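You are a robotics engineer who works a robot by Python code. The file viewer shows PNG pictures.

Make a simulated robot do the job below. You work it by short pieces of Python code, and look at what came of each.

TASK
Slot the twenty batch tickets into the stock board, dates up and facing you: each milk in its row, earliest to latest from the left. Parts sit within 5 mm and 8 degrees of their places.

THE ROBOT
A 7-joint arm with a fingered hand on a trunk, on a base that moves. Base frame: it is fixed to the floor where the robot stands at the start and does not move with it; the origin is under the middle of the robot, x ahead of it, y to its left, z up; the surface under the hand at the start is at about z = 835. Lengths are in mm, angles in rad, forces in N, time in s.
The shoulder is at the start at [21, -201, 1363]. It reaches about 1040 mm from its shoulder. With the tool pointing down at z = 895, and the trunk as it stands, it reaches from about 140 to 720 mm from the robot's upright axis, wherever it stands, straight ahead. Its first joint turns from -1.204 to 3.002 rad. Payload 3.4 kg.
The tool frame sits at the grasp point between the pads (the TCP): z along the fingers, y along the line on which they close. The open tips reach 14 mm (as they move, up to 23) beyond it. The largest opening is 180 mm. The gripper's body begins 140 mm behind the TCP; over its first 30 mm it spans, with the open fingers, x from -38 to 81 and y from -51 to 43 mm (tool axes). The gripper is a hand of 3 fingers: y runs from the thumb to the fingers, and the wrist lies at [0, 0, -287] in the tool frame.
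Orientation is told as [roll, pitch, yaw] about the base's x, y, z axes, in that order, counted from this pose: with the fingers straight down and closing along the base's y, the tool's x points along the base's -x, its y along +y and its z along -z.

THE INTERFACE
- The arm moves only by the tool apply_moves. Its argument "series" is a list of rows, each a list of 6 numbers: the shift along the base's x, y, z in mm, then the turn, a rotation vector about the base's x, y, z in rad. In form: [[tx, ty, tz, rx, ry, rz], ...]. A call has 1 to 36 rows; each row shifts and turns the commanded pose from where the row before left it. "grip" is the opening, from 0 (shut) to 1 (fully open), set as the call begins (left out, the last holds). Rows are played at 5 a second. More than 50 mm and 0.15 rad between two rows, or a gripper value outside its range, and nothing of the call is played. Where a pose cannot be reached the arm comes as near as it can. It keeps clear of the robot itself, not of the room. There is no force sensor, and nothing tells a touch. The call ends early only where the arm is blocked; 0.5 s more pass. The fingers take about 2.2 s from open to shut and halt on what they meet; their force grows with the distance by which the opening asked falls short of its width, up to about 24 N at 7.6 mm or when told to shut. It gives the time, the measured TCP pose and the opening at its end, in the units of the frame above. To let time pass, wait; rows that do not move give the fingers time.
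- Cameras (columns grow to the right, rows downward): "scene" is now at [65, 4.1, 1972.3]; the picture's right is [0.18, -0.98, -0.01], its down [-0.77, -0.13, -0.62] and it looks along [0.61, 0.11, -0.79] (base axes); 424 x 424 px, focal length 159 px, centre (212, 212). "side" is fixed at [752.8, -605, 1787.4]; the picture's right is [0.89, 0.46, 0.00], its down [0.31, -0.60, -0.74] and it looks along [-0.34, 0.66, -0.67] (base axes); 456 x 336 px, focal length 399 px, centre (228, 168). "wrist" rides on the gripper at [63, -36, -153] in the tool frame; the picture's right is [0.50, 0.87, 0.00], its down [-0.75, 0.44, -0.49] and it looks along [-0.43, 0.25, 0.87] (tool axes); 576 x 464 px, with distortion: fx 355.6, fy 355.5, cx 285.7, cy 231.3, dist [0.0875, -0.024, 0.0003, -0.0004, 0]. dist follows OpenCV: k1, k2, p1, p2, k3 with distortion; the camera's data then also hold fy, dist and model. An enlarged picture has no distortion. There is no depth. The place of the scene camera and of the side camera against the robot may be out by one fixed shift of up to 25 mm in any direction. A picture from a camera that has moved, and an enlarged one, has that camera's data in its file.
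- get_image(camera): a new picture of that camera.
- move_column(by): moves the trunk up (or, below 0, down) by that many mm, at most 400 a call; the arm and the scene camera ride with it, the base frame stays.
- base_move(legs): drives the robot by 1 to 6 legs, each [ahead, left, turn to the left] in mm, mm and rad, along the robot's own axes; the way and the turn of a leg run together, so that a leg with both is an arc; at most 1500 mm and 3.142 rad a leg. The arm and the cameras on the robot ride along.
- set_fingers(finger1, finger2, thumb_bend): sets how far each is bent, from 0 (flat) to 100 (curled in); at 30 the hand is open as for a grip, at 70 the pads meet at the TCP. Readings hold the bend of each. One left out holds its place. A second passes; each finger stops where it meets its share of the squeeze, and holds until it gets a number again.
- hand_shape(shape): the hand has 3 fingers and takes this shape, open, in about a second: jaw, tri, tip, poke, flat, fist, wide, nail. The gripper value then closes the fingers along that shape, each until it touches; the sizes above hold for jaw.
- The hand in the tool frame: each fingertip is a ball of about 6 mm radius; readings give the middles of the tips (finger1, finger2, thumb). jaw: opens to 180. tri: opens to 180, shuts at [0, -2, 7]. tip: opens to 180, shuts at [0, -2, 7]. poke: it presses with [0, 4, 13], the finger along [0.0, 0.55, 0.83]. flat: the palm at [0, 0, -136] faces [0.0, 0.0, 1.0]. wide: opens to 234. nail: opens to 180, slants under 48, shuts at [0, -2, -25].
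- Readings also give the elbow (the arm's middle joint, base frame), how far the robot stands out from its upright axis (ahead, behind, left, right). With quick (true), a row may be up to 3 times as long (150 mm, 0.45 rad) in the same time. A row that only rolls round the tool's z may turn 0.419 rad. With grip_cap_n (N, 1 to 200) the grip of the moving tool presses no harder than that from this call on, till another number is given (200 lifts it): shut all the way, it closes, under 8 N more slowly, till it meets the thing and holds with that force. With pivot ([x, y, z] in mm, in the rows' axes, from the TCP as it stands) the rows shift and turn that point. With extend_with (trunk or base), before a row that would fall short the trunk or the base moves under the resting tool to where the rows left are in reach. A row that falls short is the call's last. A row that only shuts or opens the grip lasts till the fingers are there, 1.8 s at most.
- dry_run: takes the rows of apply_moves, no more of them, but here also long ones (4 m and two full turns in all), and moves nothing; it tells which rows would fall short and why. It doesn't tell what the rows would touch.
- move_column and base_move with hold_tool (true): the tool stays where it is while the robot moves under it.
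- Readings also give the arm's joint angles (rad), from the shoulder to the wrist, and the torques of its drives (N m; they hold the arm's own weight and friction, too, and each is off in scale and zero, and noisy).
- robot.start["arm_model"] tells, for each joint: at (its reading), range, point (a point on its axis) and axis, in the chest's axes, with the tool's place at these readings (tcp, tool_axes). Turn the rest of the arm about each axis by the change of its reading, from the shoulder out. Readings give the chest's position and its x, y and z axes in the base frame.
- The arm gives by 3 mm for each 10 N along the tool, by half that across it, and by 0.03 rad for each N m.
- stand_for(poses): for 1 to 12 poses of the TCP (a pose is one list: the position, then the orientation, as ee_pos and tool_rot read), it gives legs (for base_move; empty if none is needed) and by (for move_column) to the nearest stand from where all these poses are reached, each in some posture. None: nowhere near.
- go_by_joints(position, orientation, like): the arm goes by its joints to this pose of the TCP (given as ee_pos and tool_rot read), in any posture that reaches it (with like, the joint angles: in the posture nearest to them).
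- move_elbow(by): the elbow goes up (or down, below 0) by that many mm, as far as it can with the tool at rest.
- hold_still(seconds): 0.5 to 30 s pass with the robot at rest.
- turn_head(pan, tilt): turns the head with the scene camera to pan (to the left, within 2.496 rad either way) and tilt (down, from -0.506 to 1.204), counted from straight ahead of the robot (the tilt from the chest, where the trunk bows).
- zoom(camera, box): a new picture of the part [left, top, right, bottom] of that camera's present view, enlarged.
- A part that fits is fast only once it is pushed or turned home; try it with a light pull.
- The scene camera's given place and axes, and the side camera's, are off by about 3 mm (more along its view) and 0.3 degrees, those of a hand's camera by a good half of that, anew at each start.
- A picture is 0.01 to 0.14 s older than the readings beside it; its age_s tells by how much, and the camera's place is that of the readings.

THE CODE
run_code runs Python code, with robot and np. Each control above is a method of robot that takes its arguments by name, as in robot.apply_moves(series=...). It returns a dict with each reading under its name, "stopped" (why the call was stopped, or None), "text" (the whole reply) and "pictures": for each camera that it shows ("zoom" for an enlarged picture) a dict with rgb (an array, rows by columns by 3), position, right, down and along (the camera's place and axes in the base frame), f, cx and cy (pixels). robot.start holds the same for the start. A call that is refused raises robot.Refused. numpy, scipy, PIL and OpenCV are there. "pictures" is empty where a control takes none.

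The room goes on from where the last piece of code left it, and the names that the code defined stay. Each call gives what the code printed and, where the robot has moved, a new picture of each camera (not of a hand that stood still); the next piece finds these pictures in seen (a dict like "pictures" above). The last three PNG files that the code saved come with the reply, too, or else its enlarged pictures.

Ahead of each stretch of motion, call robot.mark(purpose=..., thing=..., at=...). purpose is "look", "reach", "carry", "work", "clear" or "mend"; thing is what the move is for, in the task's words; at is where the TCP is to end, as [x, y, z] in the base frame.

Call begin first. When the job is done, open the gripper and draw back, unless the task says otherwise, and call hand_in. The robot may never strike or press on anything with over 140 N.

Request:
begin()

```text
The code runs in /workdir/runs/start0.
clock: 0.0
ee_pos: [400.6, -453.3, 1219.5]
tool_rot: [-0.001, 0.0, -0.001]
finger_gap: 180.0
shape: jaw
bend: [30.0, 30.0, 30.0]
fingertips: [[83.1, 48.1, 7.9], [-82.8, 48.1, 7.7], [0.8, -96.2, 6.7]]
joint angles: [-0.017, 2.016, 0.023, 1.768, -1.14, 1.487, 1.759]
joint torques: [11.79, 13.92, 7.77, -1.88, 0.83, 0.0, -0.25]
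elbow: [53.1, -548.9, 1528.8]
trunk travel left (down, up): [-468.0, 74.0]
robot x, y, heading: [-1.6, -2.7, 0.0]
stands out: [493.0, 257.0, 239.0, 633.0]
chest position: [2.8, -7.9, 1362.2]
chest axes: [[1.0, 0.0, -0.0044], [0.0, 1.0, 0.006], [0.0044, -0.006, 1.0]]
head pan, tilt: [0.176, 0.904]
at 0 s; pictures: scene, wrist, side
```

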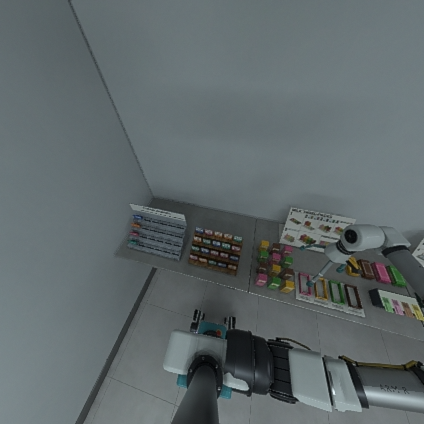

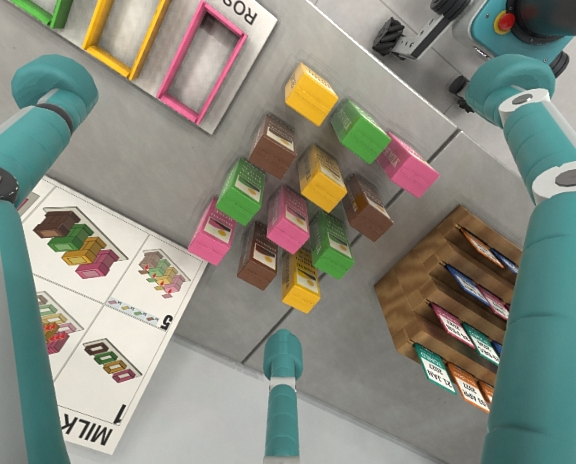

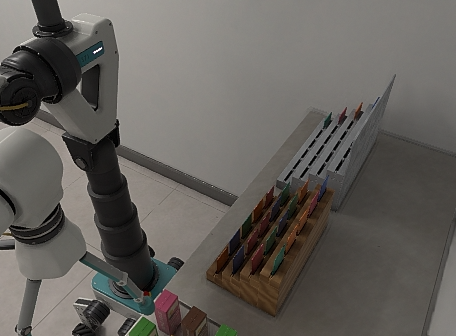

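```python
import numpy as np, cv2
from PIL import Image
print(robot.start.keys())
for k,v in robot.start.items():
    if k!='pictures': print(k, v)
for k,p in robot.start['pictures'].items():
    print(k,{a:b for a,b in p.items() if a!='rgb'})
z1=robot.zoom(camera='scene',box=[115,190,195,270])
z2=robot.zoom(camera='scene',box=[180,210,255,285])
z3=robot.zoom(camera='side',box=[190,60,410,330])
print(z1['text'])
for z in (z1,z2,z3):
    p=z['pictures']['zoom']; print(p['rgb'].shape,{a:b for a,b in p.items() if a!='rgb'})
```

```text
dict_keys(['stopped', 'text', 'clock', 'ee_pos', 'tool_rot', 'finger_gap', 'shape', 'bend', 'fingertips', 'joint angles', 'joint torques', 'elbow', 'trunk travel left (down, up)', 'robot x, y, heading', 'stands out', 'chest position', 'chest axes', 'head pan, tilt', 'pictures', 'arm_model'])
stopped None
text clock: 0.0
ee_pos: [400.6, -453.3, 1219.5]
tool_rot: [-0.001, 0.0, -0.001]
finger_gap: 180.0
shape: jaw
bend: [30.0, 30.0, 30.0]
fingertips: [[83.1, 48.1, 7.9], [-82.8, 48.1, 7.7], [0.8, -96.2, 6.7]]
joint angles: [-0.017, 2.016, 0.023, 1.768, -1.14, 1.487, 1.759]
joint torques: [11.79, 13.92, 7.77, -1.88, 0.83, 0.0, -0.25]
elbow: [53.1, -548.9, 1528.8]
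trunk travel left (down, up): [-468.0, 74.0]
robot x, y, heading: [-1.6, -2.7, 0.0]
stands out: [493.0, 257.0, 239.0, 633.0]
chest position: [2.8, -7.9, 1362.2]
chest axes: [[1.0, 0.0, -0.0044], [0.0, 1.0, 0.006], [0.0044, -0.006, 1.0]]
head pan, tilt: [0.176, 0.904]
clock 0.0
ee_pos [400.6, -453.3, 1219.5]
tool_rot [-0.001, 0.0, -0.001]
finger_gap 180.0
shape jaw
bend [30.0, 30.0, 30.0]
fingertips [[83.1, 48.1, 7.9], [-82.8, 48.1, 7.7], [0.8, -96.2, 6.7]]
joint angles [-0.017, 2.016, 0.023, 1.768, -1.14, 1.487, 1.759]
joint torques [11.79, 13.92, 7.77, -1.88, 0.83, 0.0, -0.25]
elbow [53.1, -548.9, 1528.8]
trunk travel left (down, up) [-468.0, 74.0]
robot x, y, heading [-1.6, -2.7, 0.0]
stands out [493.0, 257.0, 239.0, 633.0]
chest position [2.8, -7.9, 1362.2]
chest axes [[1.0, 0.0, -0.0044], [0.0, 1.0, 0.006], [0.0044, -0.006, 1.0]]
head pan, tilt [0.176, 0.904]
arm_model {'at': [-0.01798, 2.01551, 0.02339, 1.76837, -1.13918, 1.48702, 1.75947], 'range': [[-1.15192, 2.96706], [-0.40143, 2.56563], [-2.56563, 2.56563], [0.03491, 2.51327], [-2.86234, 2.86234], [-2.00713, 2.00713], [-3.00197, 3.00197]], 'point': [[17.9, -117.9, 1.3], [17.9, -192.8, 1.8], [18.7, -296.7, 52.0], [52.8, -538.8, 169.5], [170.6, -545.9, 174.0], [394.6, -435.7, 153.6], [394.9, -436.3, 98.7]], 'axis': [[0.0, -1.0, 0.006], [-0.9999, 0.0001, 0.0165], [0.0071, -0.9001, 0.4355], [-0.0085, 0.4355, 0.9002], [0.9791, 0.1865, -0.081], [-0.1881, 0.9821, -0.0122], [0.005, -0.0115, -0.9999]], 'slides': [False, False, False, False, False, False, False], 'tcp': [396.0, -439.0, -133.5], 'tool_axes': [[-1.0, -0.0006, -0.0049], [-0.0006, 0.9999, -0.0115], [0.005, -0.0115, -0.9999]]}
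scene {'position': array([  65. ,    4.1, 1972.3]), 'right': array([ 0.1751, -0.9845, -0.0062]), 'down': array([-0.7745, -0.1339, -0.6182]), 'along': array([ 0.6078,  0.1131, -0.786 ]), 'f': 158.9, 'cx': 212.0, 'cy': 212.0, 'age_s': 0.024}
wrist {'position': array([ 336.9, -491.1, 1375.1]), 'right': array([-5.000e-01,  8.661e-01,  4.000e-04]), 'down': array([0.7546, 0.4354, 0.4909]), 'along': array([ 0.425 ,  0.2457, -0.8712]), 'f': 355.6, 'cx': 285.7, 'cy': 231.3, 'fy': 355.5, 'dist': array([ 0.0875, -0.024 ,  0.0003, -0.0004,  0.    ]), 'model': 'radial', 'age_s': 0.041}
side {'position': array([ 752.8, -605. , 1787.4]), 'right': array([0.8901, 0.4557, 0.    ]), 'down': array([ 0.3059, -0.5976, -0.7411]), 'along': array([-0.3377,  0.6597, -0.6714]), 'f': 398.8, 'cx': 228.0, 'cy': 168.0, 'age_s': 0.059}
5.30 times; it has an f, cx and cy of its own
(424, 424, 3) {'position': array([  65. ,    4.1, 1972.3]), 'right': array([ 0.1751, -0.9845, -0.0062]), 'down': array([-0.7745, -0.1339, -0.6182]), 'along': array([ 0.6078,  0.1131, -0.786 ]), 'f': 842.0, 'cx': 514.1, 'cy': 116.6, 'age_s': 0.024}
(424, 424, 3) {'position': array([  65. ,    4.1, 1972.3]), 'right': array([ 0.1751, -0.9845, -0.0062]), 'down': array([-0.7745, -0.1339, -0.6182]), 'along': array([ 0.6078,  0.1131, -0.786 ]), 'f': 898.1, 'cx': 180.9, 'cy': 11.3, 'age_s': 0.024}
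(336, 456, 3) {'position': array([ 752.8, -605. , 1787.4]), 'right': array([0.8901, 0.4557, 0.    ]), 'down': array([ 0.3059, -0.5976, -0.7411]), 'along': array([-0.3377,  0.6597, -0.6714]), 'f': 496.3, 'cx': 172.3, 'cy': 134.4, 'age_s': 0.059}
at 0 s; pictures: 002_zoom.png, 003_zoom.png, 004_zoom.png
```

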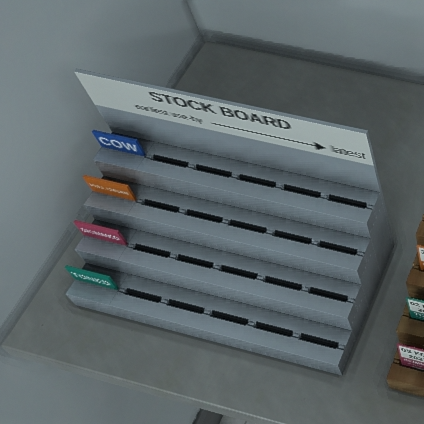

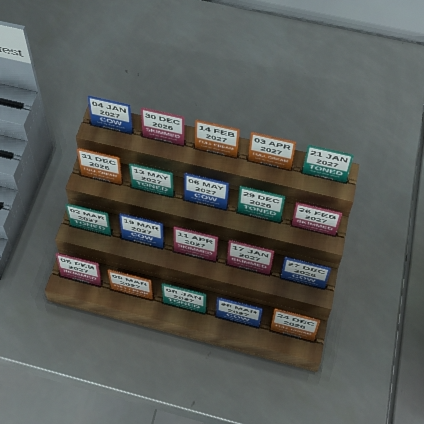

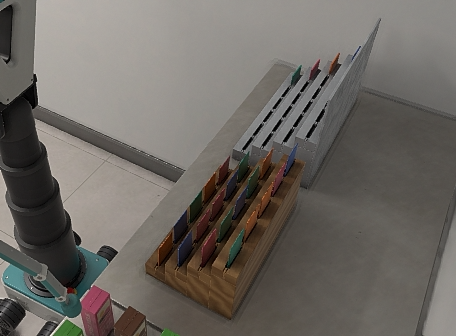

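```python
def Z(cam,box):
    return robot.zoom(camera=cam,box=box)['pictures']['zoom']
def save(name,img,s=1):
    if s!=1: img=cv2.resize(img,None,fx=s,fy=s,interpolation=cv2.INTER_CUBIC)
    Image.fromarray(img.astype(np.uint8)).save(name)
zs_rack=Z('scene',[181,215,251,285])
zs_board=Z('scene',[121,196,191,266])
zd_rack=Z('side',[200,170,352,282+40])
save('a.png',zs_rack['rgb'],2.5); save('b.png',zs_board['rgb'],2.5); save('c.png',zd_rack['rgb'],2.5)
```

```text
at 0 s; pictures: a.png, b.png, c.png
```

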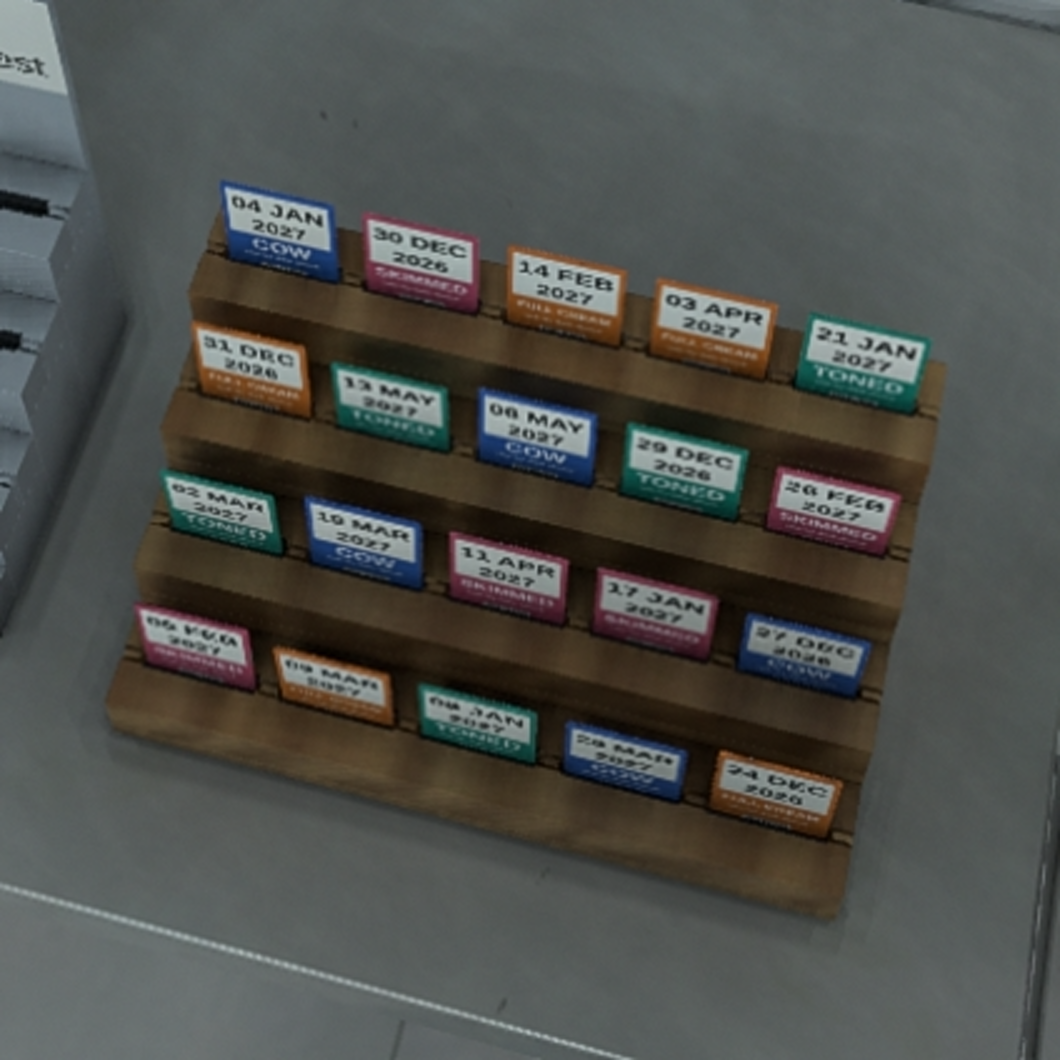

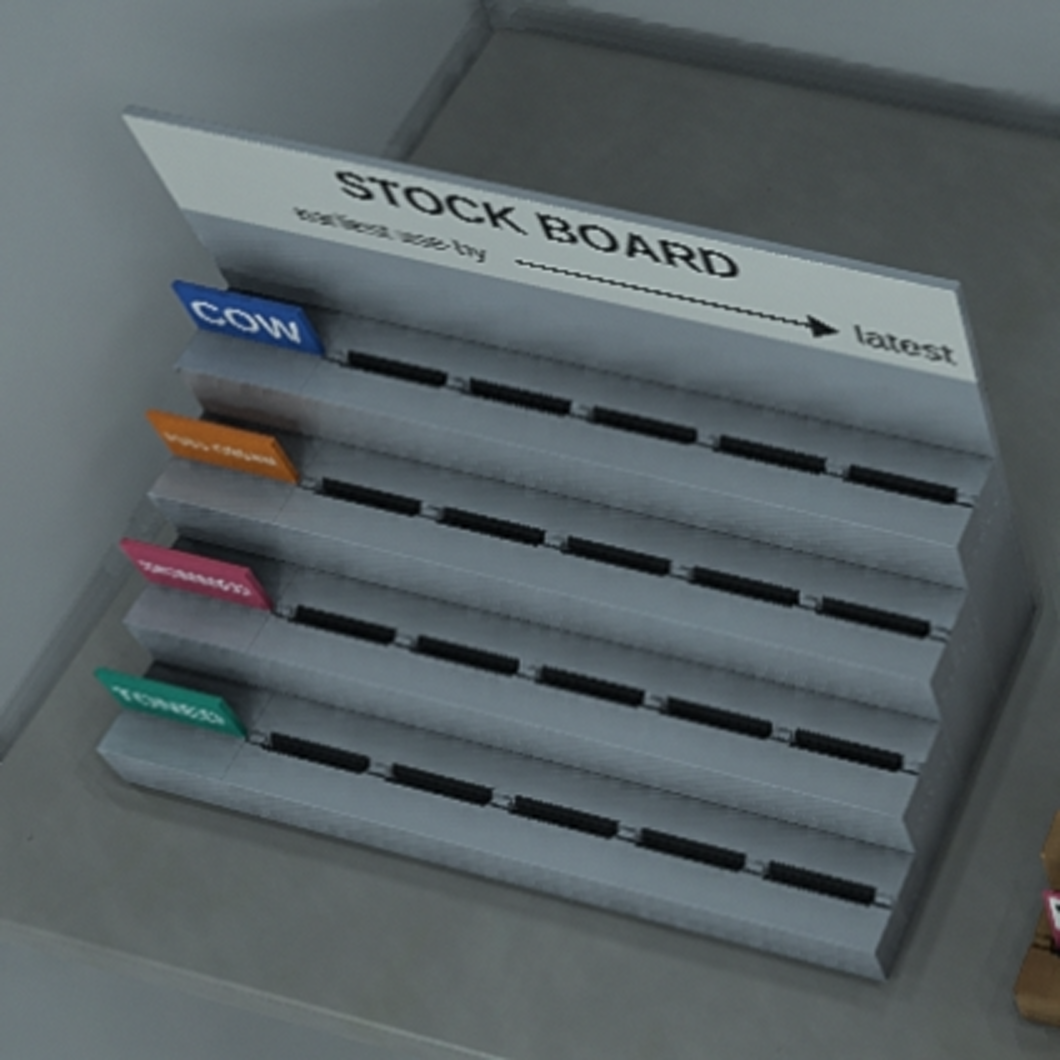

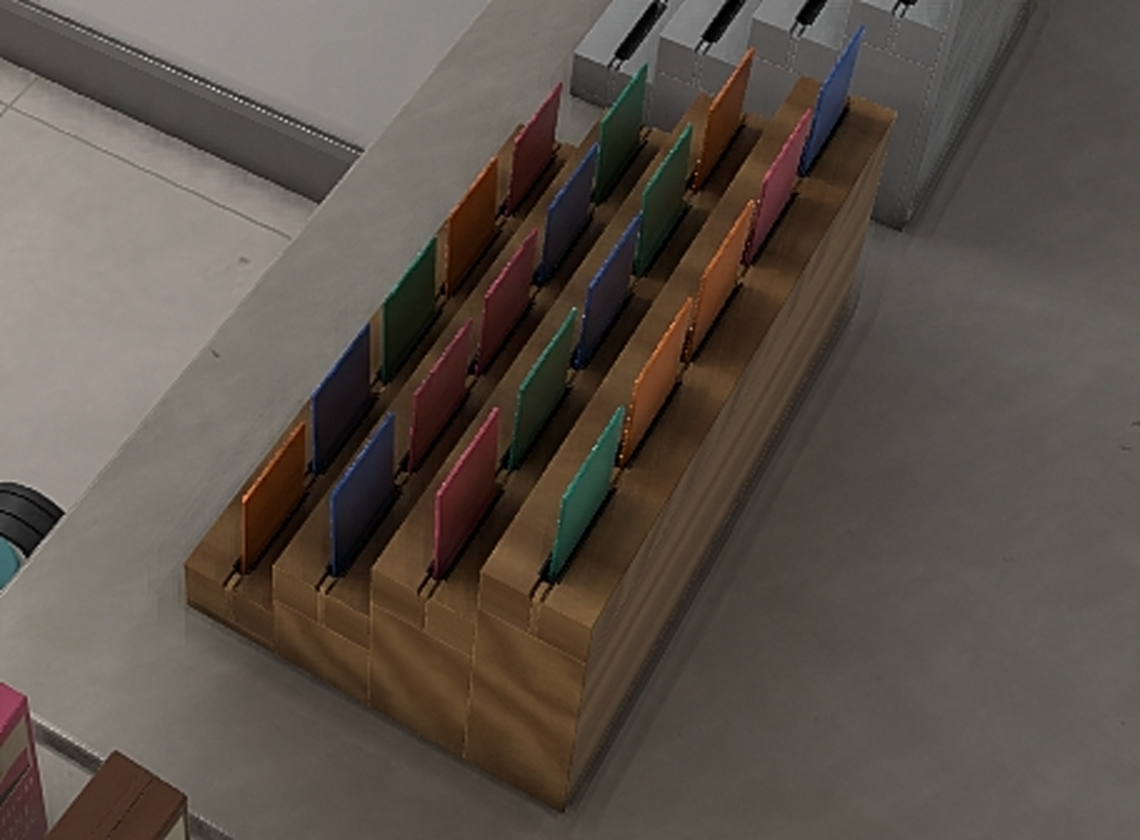

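```python
zd1=Z('side',[200,240,290,306+14])
zd2=Z('side',[270,140,360,215])
zw1=Z('wrist',[365,195,535,425])
save('a.png',zd1['rgb'],2.5); save('b.png',zd2['rgb'],2.5); save('c.png',zw1['rgb'],2)
for z in (zd1,zd2,zw1): print(z['rgb'].shape,z['f'],z['cx'],z['cy'])
```

```text
(336, 456, 3) 1675.1 156.6 -302.4
(336, 456, 3) 1786.8 -161.8 125.4
(461, 576, 3) 728.7 -3.5 73.9
at 0 s; pictures: a.png, b.png, c.png
```

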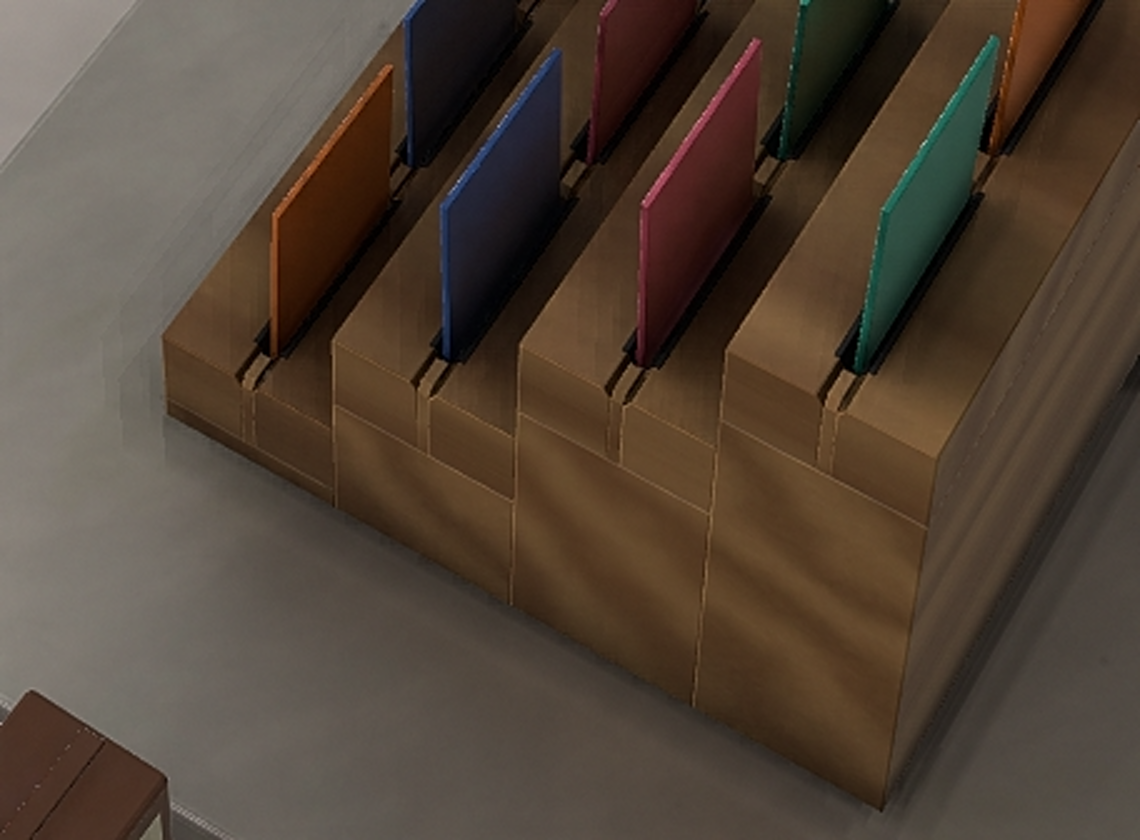

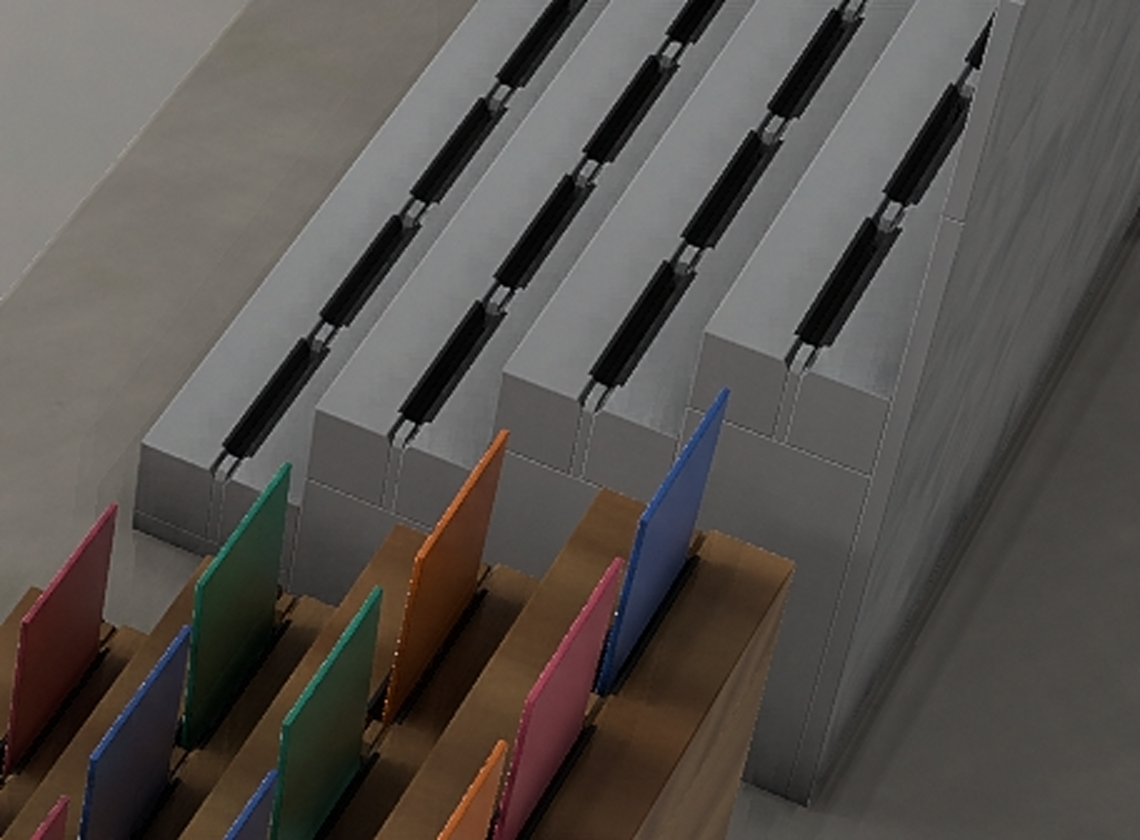

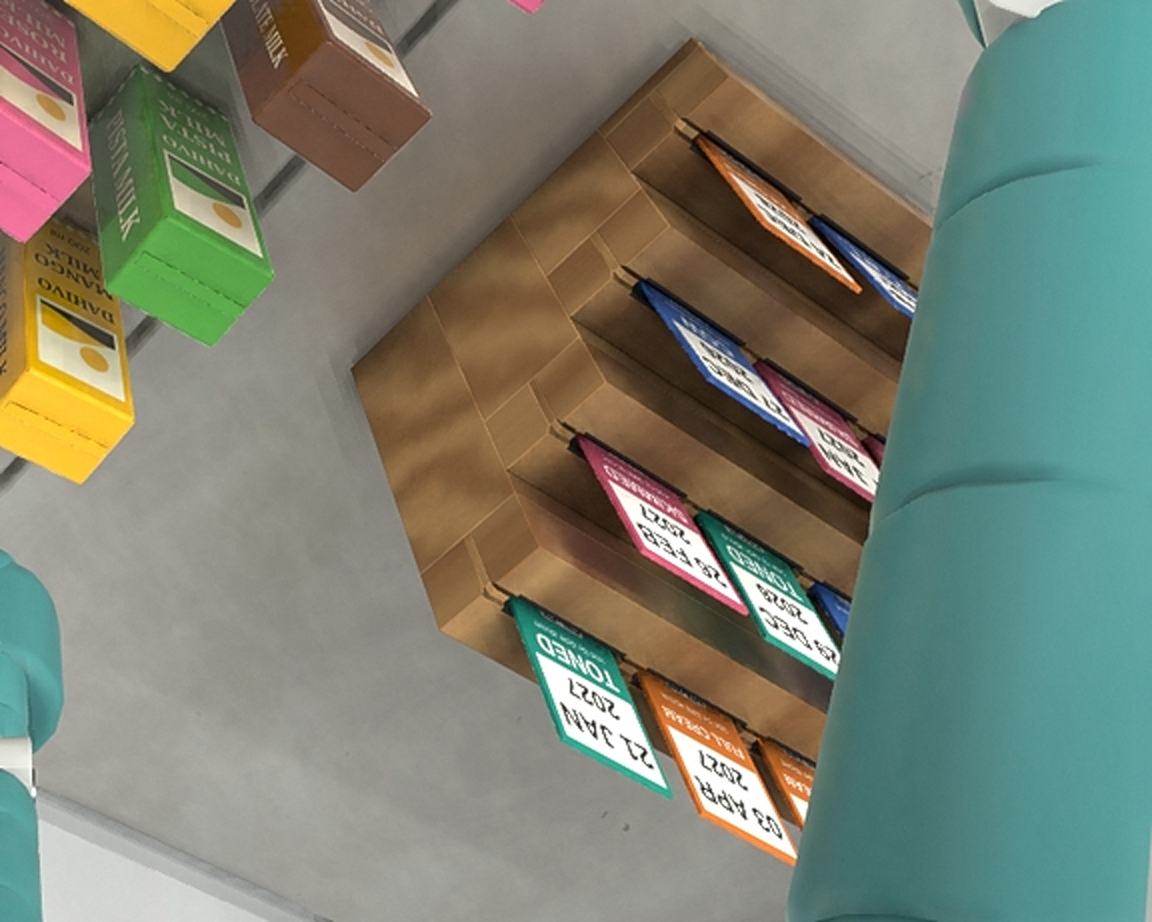

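```python
def ray(p,u,v):
    x=(u-p['cx'])/p['f']; y=(v-p['cy'])/p.get('fy',p['f'])
    if 'dist' in p and p['dist'] is not None and np.any(p['dist']):
        K=np.array([[p['f'],0,p['cx']],[0,p.get('fy',p['f']),p['cy']],[0,0,1.]])
        x,y=cv2.undistortPoints(np.array([[[u,v]]],float),K,np.array(p['dist'],float))[0,0]
    d=np.array(p['along'])+x*np.array(p['right'])+y*np.array(p['down'])
    return np.array(p['position'],float),d/np.linalg.norm(d)
def proj(p,P):
    P=np.atleast_2d(P)-np.array(p['position'])
    z=P@np.array(p['along']); x=P@np.array(p['right'])/z; y=P@np.array(p['down'])/z
    if 'dist' in p and p['dist'] is not None:
        k1,k2,p1,p2,k3=p['dist']; r2=x*x+y*y; g=1+k1*r2+k2*r2*r2+k3*r2**3
        x,y=x*g+2*p1*x*y+p2*(r2+2*x*x), y*g+p1*(r2+2*y*y)+2*p2*x*y
    return np.stack([p['cx']+p['f']*x,p['cy']+p.get('fy',p['f'])*y],-1)
def tri(rays):
    A=np.zeros((3,3));b=np.zeros(3)
    for o,d in rays:
        M=np.eye(3)-np.outer(d,d);A+=M;b+=M@o
    P=np.linalg.solve(A,b)
    return P,[round(float(np.linalg.norm(np.cross(P-o,d))),1) for o,d in rays]
def onz(r,z): o,d=r; return o+d*(z-o[2])/d[2]
np.set_printoptions(precision=1,suppress=True,linewidth=160)
pts={'A':((836,917),(167,413),(695,41)),'B':((946,365),(936,456),(441,630)),'C':(None,(883,810),(353,371)),
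'JanR':((930,338),(884,208),(562,742)),'JanL':((810,314),(995,36),(671,797)),
'DecR':((843,778),(274,210),None),'DecL':((720,751),(390,65),(860,291)),
'FebR':((901,490),(643,202),(653,553)),'FebL':((779,466),(757,39),(748,613)),
'CowR':((869,638),(446,203),None),'CowL':((747,614),(558,49),(808,446))}
for k,(a,b,c) in pts.items():
    ra=ray(zs_rack,a[0]/2.5,a[1]/2.5) if a else None
    rb=ray(zd1,b[0]/2.5,b[1]/2.5)
    rc=ray(zw1,c[0]/2,c[1]/2) if c else None
    print(k, 'sc+sd',tri([ra,rb]) if ra else None,'| sd+w',tri([rb,rc]) if rc else None,'| sc+w',tri([ra,rc]) if ra and rc else None)
```

```text
A sc+sd (array([424.7, -95. , 829.2]), [1.3, 1.3]) | sd+w (array([417.7, -83.8, 799. ]), [5.5, 5.5]) | sc+w (array([422.5, -98.3, 813.9]), [6.0, 6.0])
B sc+sd (array([ 631. , -111. ,  984.1]), [1.3, 1.3]) | sd+w (array([ 632.6, -111.1,  973.8]), [6.6, 6.6]) | sc+w (array([ 637.9, -113.5,  967.7]), [1.2, 1.2])
C sc+sd None | sd+w (array([ 632.5, -109.7,  811.8]), [7.6, 7.6]) | sc+w None
JanR sc+sd (array([ 608.7,  -96.9, 1043.4]), [0.7, 0.7]) | sd+w (array([ 610.1,  -97.1, 1035. ]), [5.8, 5.8]) | sc+w (array([ 615. ,  -98.6, 1029.6]), [1.0, 1.0])
JanL sc+sd (array([ 612.8,  -44. , 1042.3]), [1.3, 1.3]) | sd+w (array([ 614.5,  -41.9, 1033.2]), [5.1, 5.1]) | sc+w (array([ 617.5,  -45.3, 1030.3]), [1.0, 1.0])
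DecR sc+sd (array([453.4, -85. , 925.6]), [0.9, 0.9]) | sd+w None | sc+w None
DecL sc+sd (array([457.5, -31. , 921.7]), [1.0, 1.0]) | sd+w (array([452.7, -19.5, 898.4]), [4.5, 4.5]) | sc+w (array([456.5, -32.7, 908.1]), [5.0, 5.0])
FebR sc+sd (array([ 553.4,  -93.3, 1005.2]), [0.2, 0.2]) | sd+w (array([551.4, -87. , 989.1]), [4.0, 4.0]) | sc+w (array([554.4, -94.3, 992.9]), [4.4, 4.4])
FebL sc+sd (array([ 557.2,  -39.7, 1003. ]), [0.8, 0.8]) | sd+w (array([556.7, -34. , 988.9]), [4.6, 4.6]) | sc+w (array([559.6, -40.6, 990.3]), [3.0, 3.0])
CowR sc+sd (array([501.9, -88.1, 964.4]), [0.6, 0.6]) | sd+w None | sc+w None
CowL sc+sd (array([505.1, -34.6, 961.5]), [0.9, 0.9]) | sd+w (array([503.5, -27.8, 945.2]), [4.7, 4.7]) | sc+w (array([506.6, -35.8, 948.2]), [3.3, 3.3])
at 0 s; pictures: none, as the robot has not moved
```

```python
zd3=Z('side',[0,180,200,336])
zd4=Z('side',[270,65,410,215])
zs2=Z('scene',[290,220,380,310])
save('a.png',zd3['rgb'],2.5); save('b.png',zd4['rgb'],2.5); save('c.png',zs2['rgb'],2.5)
```

```text
at 0 s; pictures: a.png, b.png, c.png
```

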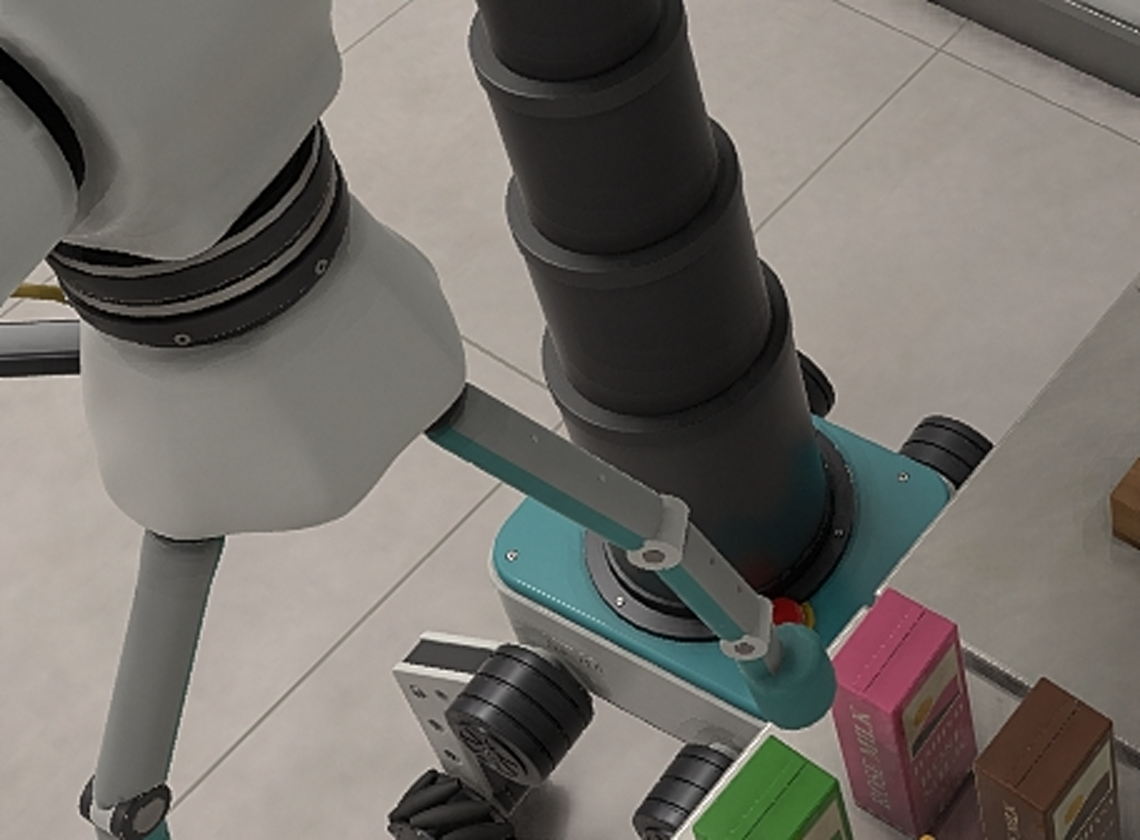

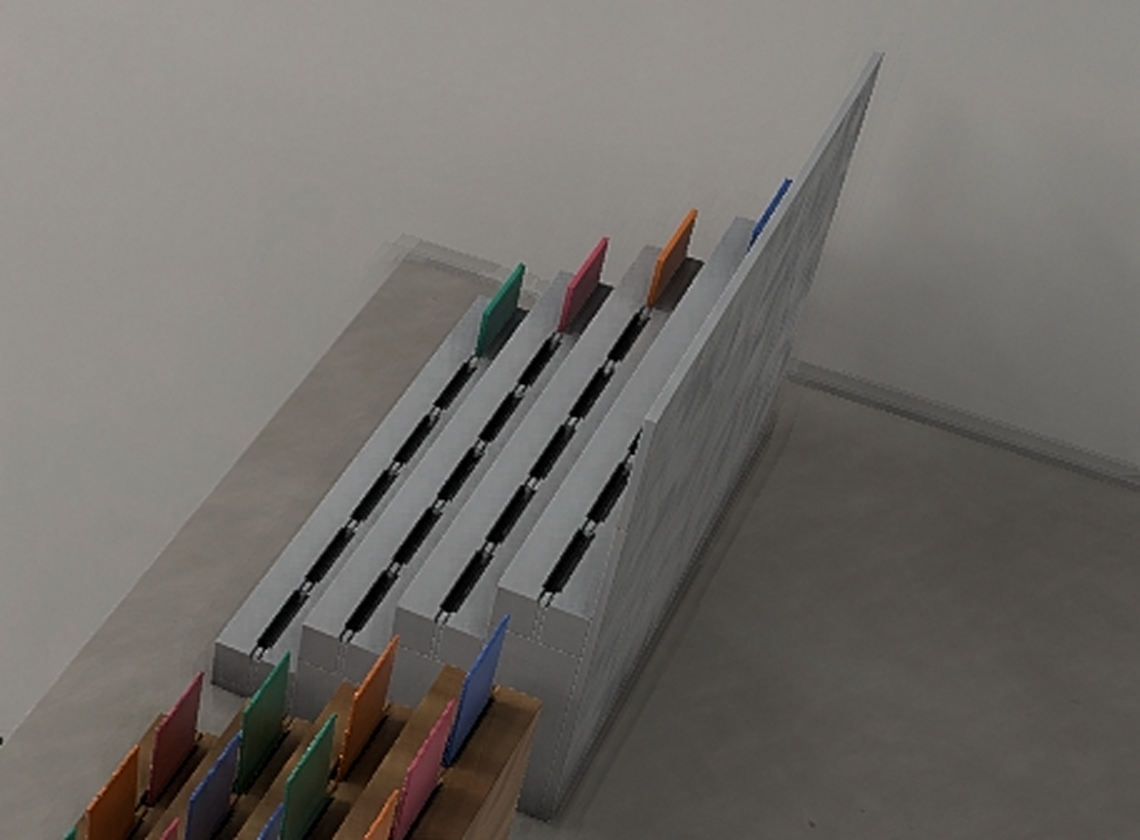

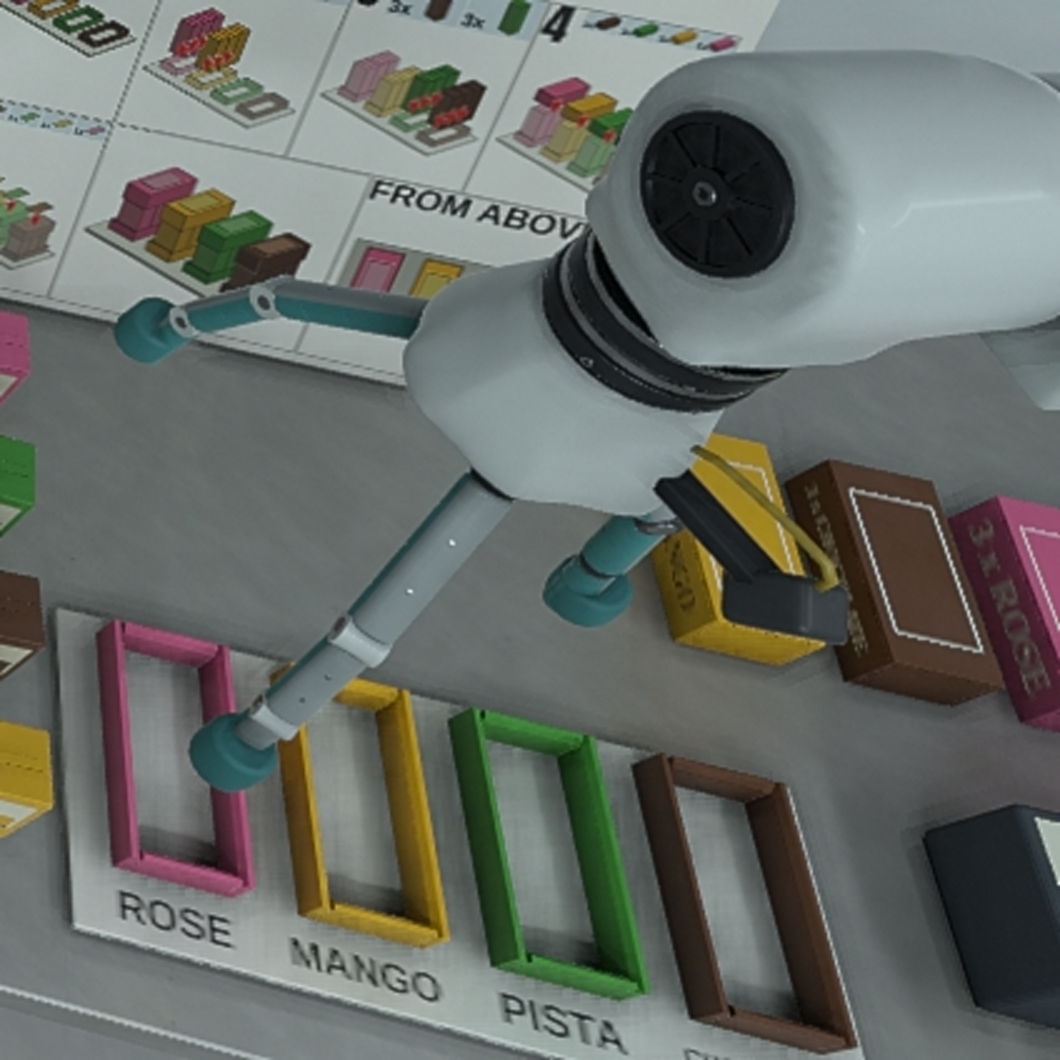

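```python
w0=robot.start['pictures']['wrist']
save('a.png',w0['rgb'],2)
zz=Z('wrist',[230,310,340,420]); save('b.png',zz['rgb'],1.5)
zz=Z('scene',[270,195,370,275]); save('c.png',zz['rgb'],2.5)
```

```text
at 0 s; pictures: a.png, b.png, c.png
```

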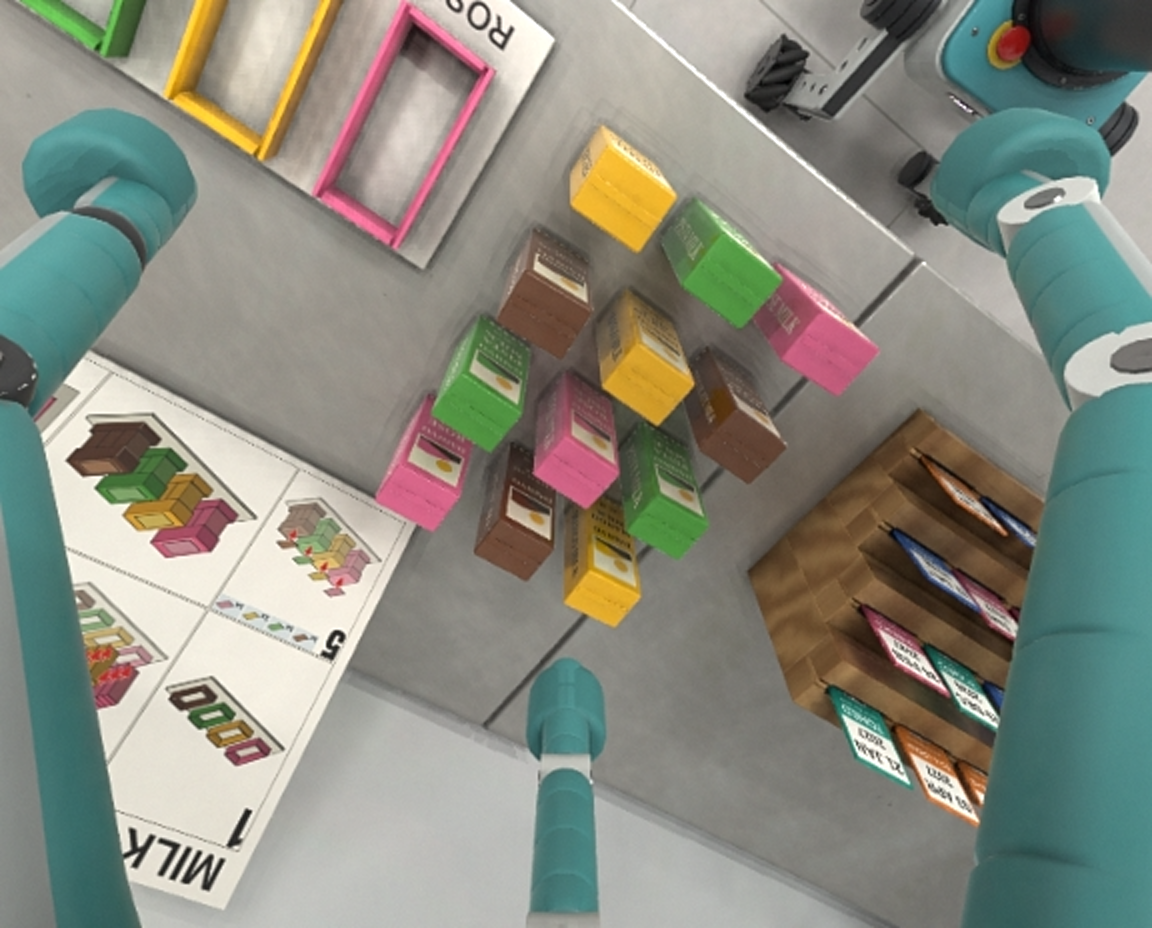

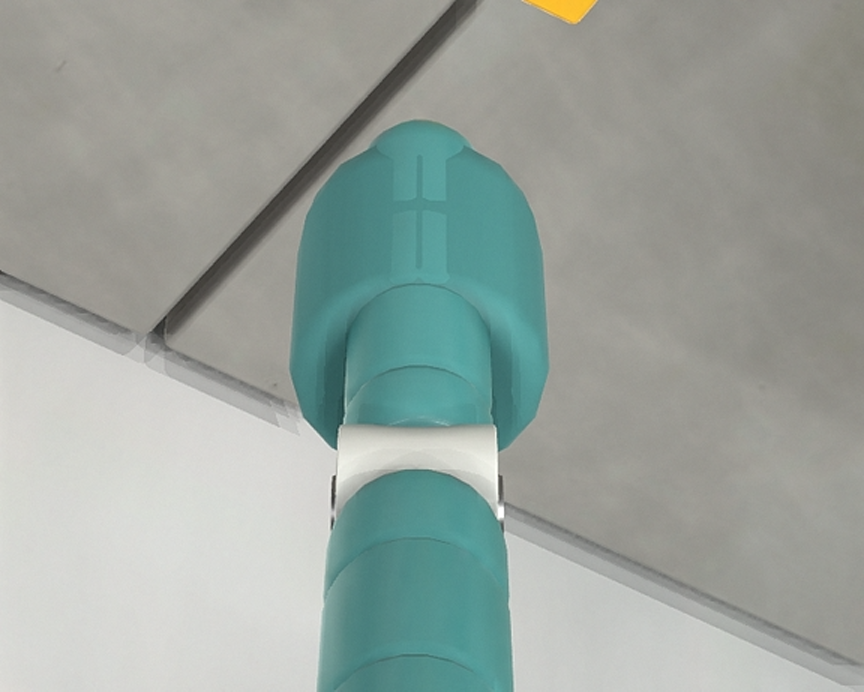

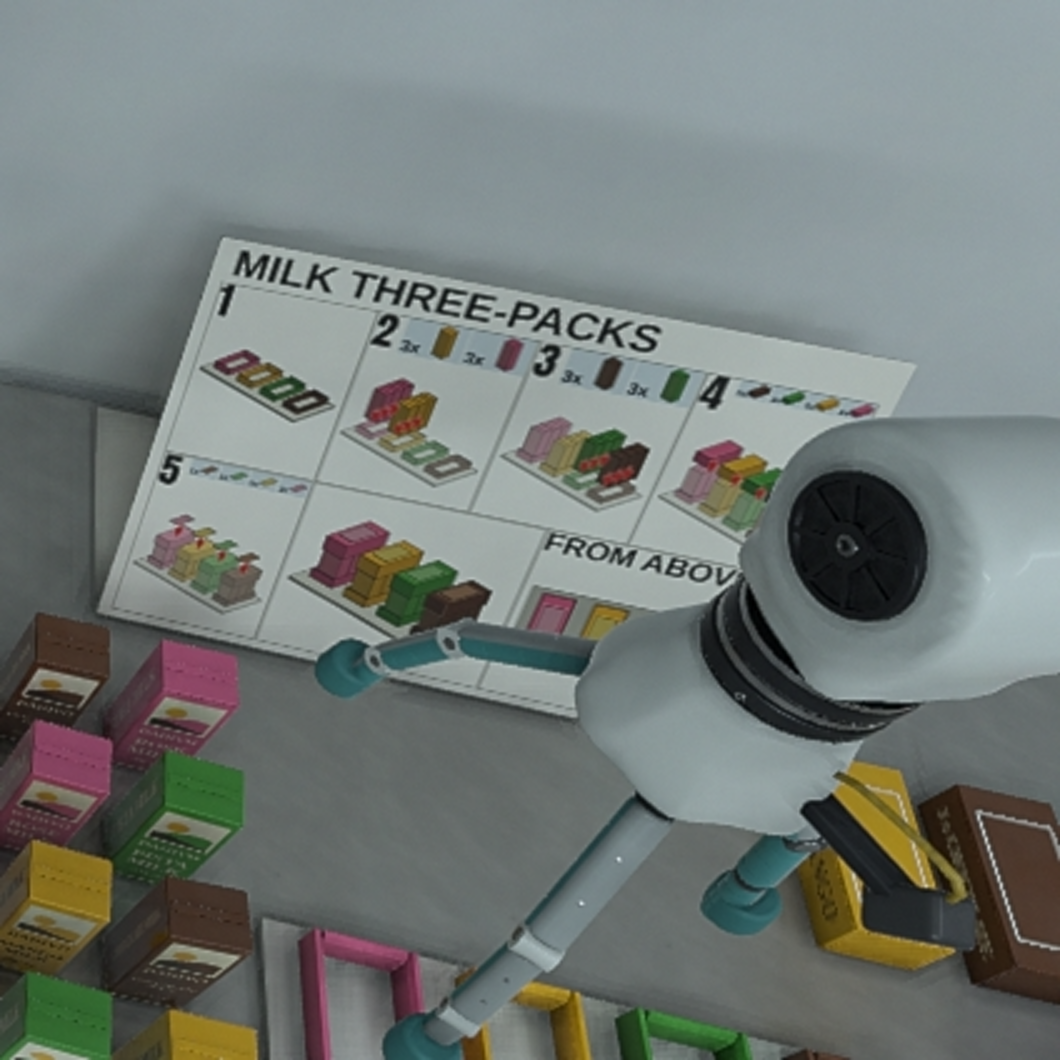

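```python
bp={'signTR':((958,289),(zd4,645,418)),'signTL':((123,113),(zd4,876,53)),
's4':((958,545),(zd2,707,333)),'s3':((931,685),(zd2,504,372)),'s2':((903,825),(zd2,317,408)),'s1':((874,957),(zd2,143,443)),'s1b':((882,981),(zd2,134,528)),
'r4c5R':((957,495),(zd2,807,341)),'r4c5L':((847,474),(zd2,886,224)),
'r3c5R':((931,628),(zd2,607,381)),'r3c5L':((820,606),(zd2,682,266)),
'r2c5R':((903,762),(zd2,414,417)),'r2c5L':((793,737),(zd2,492,305)),
'r1c5R':((876,894),(zd2,236,453)),'r1c5L':((768,870),(zd2,316,343)),
'r1c1L':((271,741),(zd4,472,362)),'r2c1L':((296,613),(zd4,556,339)),'r3c1L':((323,486),(zd4,645,314)),
'lab1':((94,671),(zd4,522,264)),'lab3':((147,411),(zd4,694,209)),'lab4':((172,283),(zd4,789,180)),'lab1R':((222,699),(zd4,484,316))}
for k,(a,b) in bp.items():
    print(k,tri([ray(zs_board,a[0]/2.5,a[1]/2.5),ray(b[0],b[1]/2.5,b[2]/2.5)]))
```

```text
signTR (array([ 666.7,  306.4, 1120. ]), [0.4, 0.4])
signTL (array([ 702.1,  727.6, 1117.3]), [0.5, 0.5])
s4 (array([615.5, 311.9, 983.7]), [0.8, 0.8])
s3 (array([562.5, 316.4, 942.6]), [1.8, 1.8])
s2 (array([509.4, 321.5, 901.1]), [2.9, 2.9])
s1 (array([458. , 326.4, 861.1]), [2.0, 2.0])
s1b (array([458.7, 328.4, 824.7]), [0.7, 0.7])
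r4c5R (array([640.7, 319.2, 985.8]), [0.2, 0.2])
r4c5L (array([645.8, 377.2, 983.2]), [1.5, 1.5])
r3c5R (array([590. , 323.8, 945.3]), [1.0, 1.0])
r3c5L (array([593.7, 381.6, 943.4]), [1.4, 1.4])
r2c5R (array([537.6, 328.6, 905. ]), [1.0, 1.0])
r2c5L (array([541.7, 385.8, 903.9]), [1.1, 1.1])
r1c5R (array([486. , 332.9, 864.5]), [0.6, 0.6])
r1c5L (array([489.7, 389.4, 863.8]), [1.4, 1.4])
r1c1L (array([512. , 659.6, 865.7]), [2.0, 2.0])
r2c1L (array([564.4, 656. , 905. ]), [1.9, 1.9])
r3c1L (array([616.5, 651. , 945.1]), [2.1, 2.1])
lab1 (array([518.1, 744. , 898.2]), [0.5, 0.5])
lab3 (array([622.4, 733.9, 980.1]), [0.3, 0.3])
lab4 (array([ 674.6,  730.8, 1018.8]), [0.4, 0.4])
lab1R (array([513.5, 672.1, 898.7]), [0.7, 0.7])
at 0 s; pictures: none, as the robot has not moved
```

```python
s0=robot.start['pictures']['scene']
zz=Z('scene',[60,160,300,400]); save('a.png',zz['rgb'],2.5)
sd0=robot.start['pictures']['side']; save('b.png',sd0['rgb'],2.5)
yw=-np.pi/2-0.08
poses=[[455,-58,905,0,0,yw],[612,-70,1110,0,0,yw],[635,200,1110,0,0,yw],[510,630,905,0,0,yw],[665,620,1100,0,-0.15,yw],[665,620,1020,0,-0.15,yw],[645,345,1100,0,0,yw]]
r=robot.stand_for(poses=poses); print(r['text'])
```

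```text
legs: [[225.0, 450.0, 0.0]]
by: 0.0
at 0 s; pictures: scene, wrist, side, a.png, b.png
```

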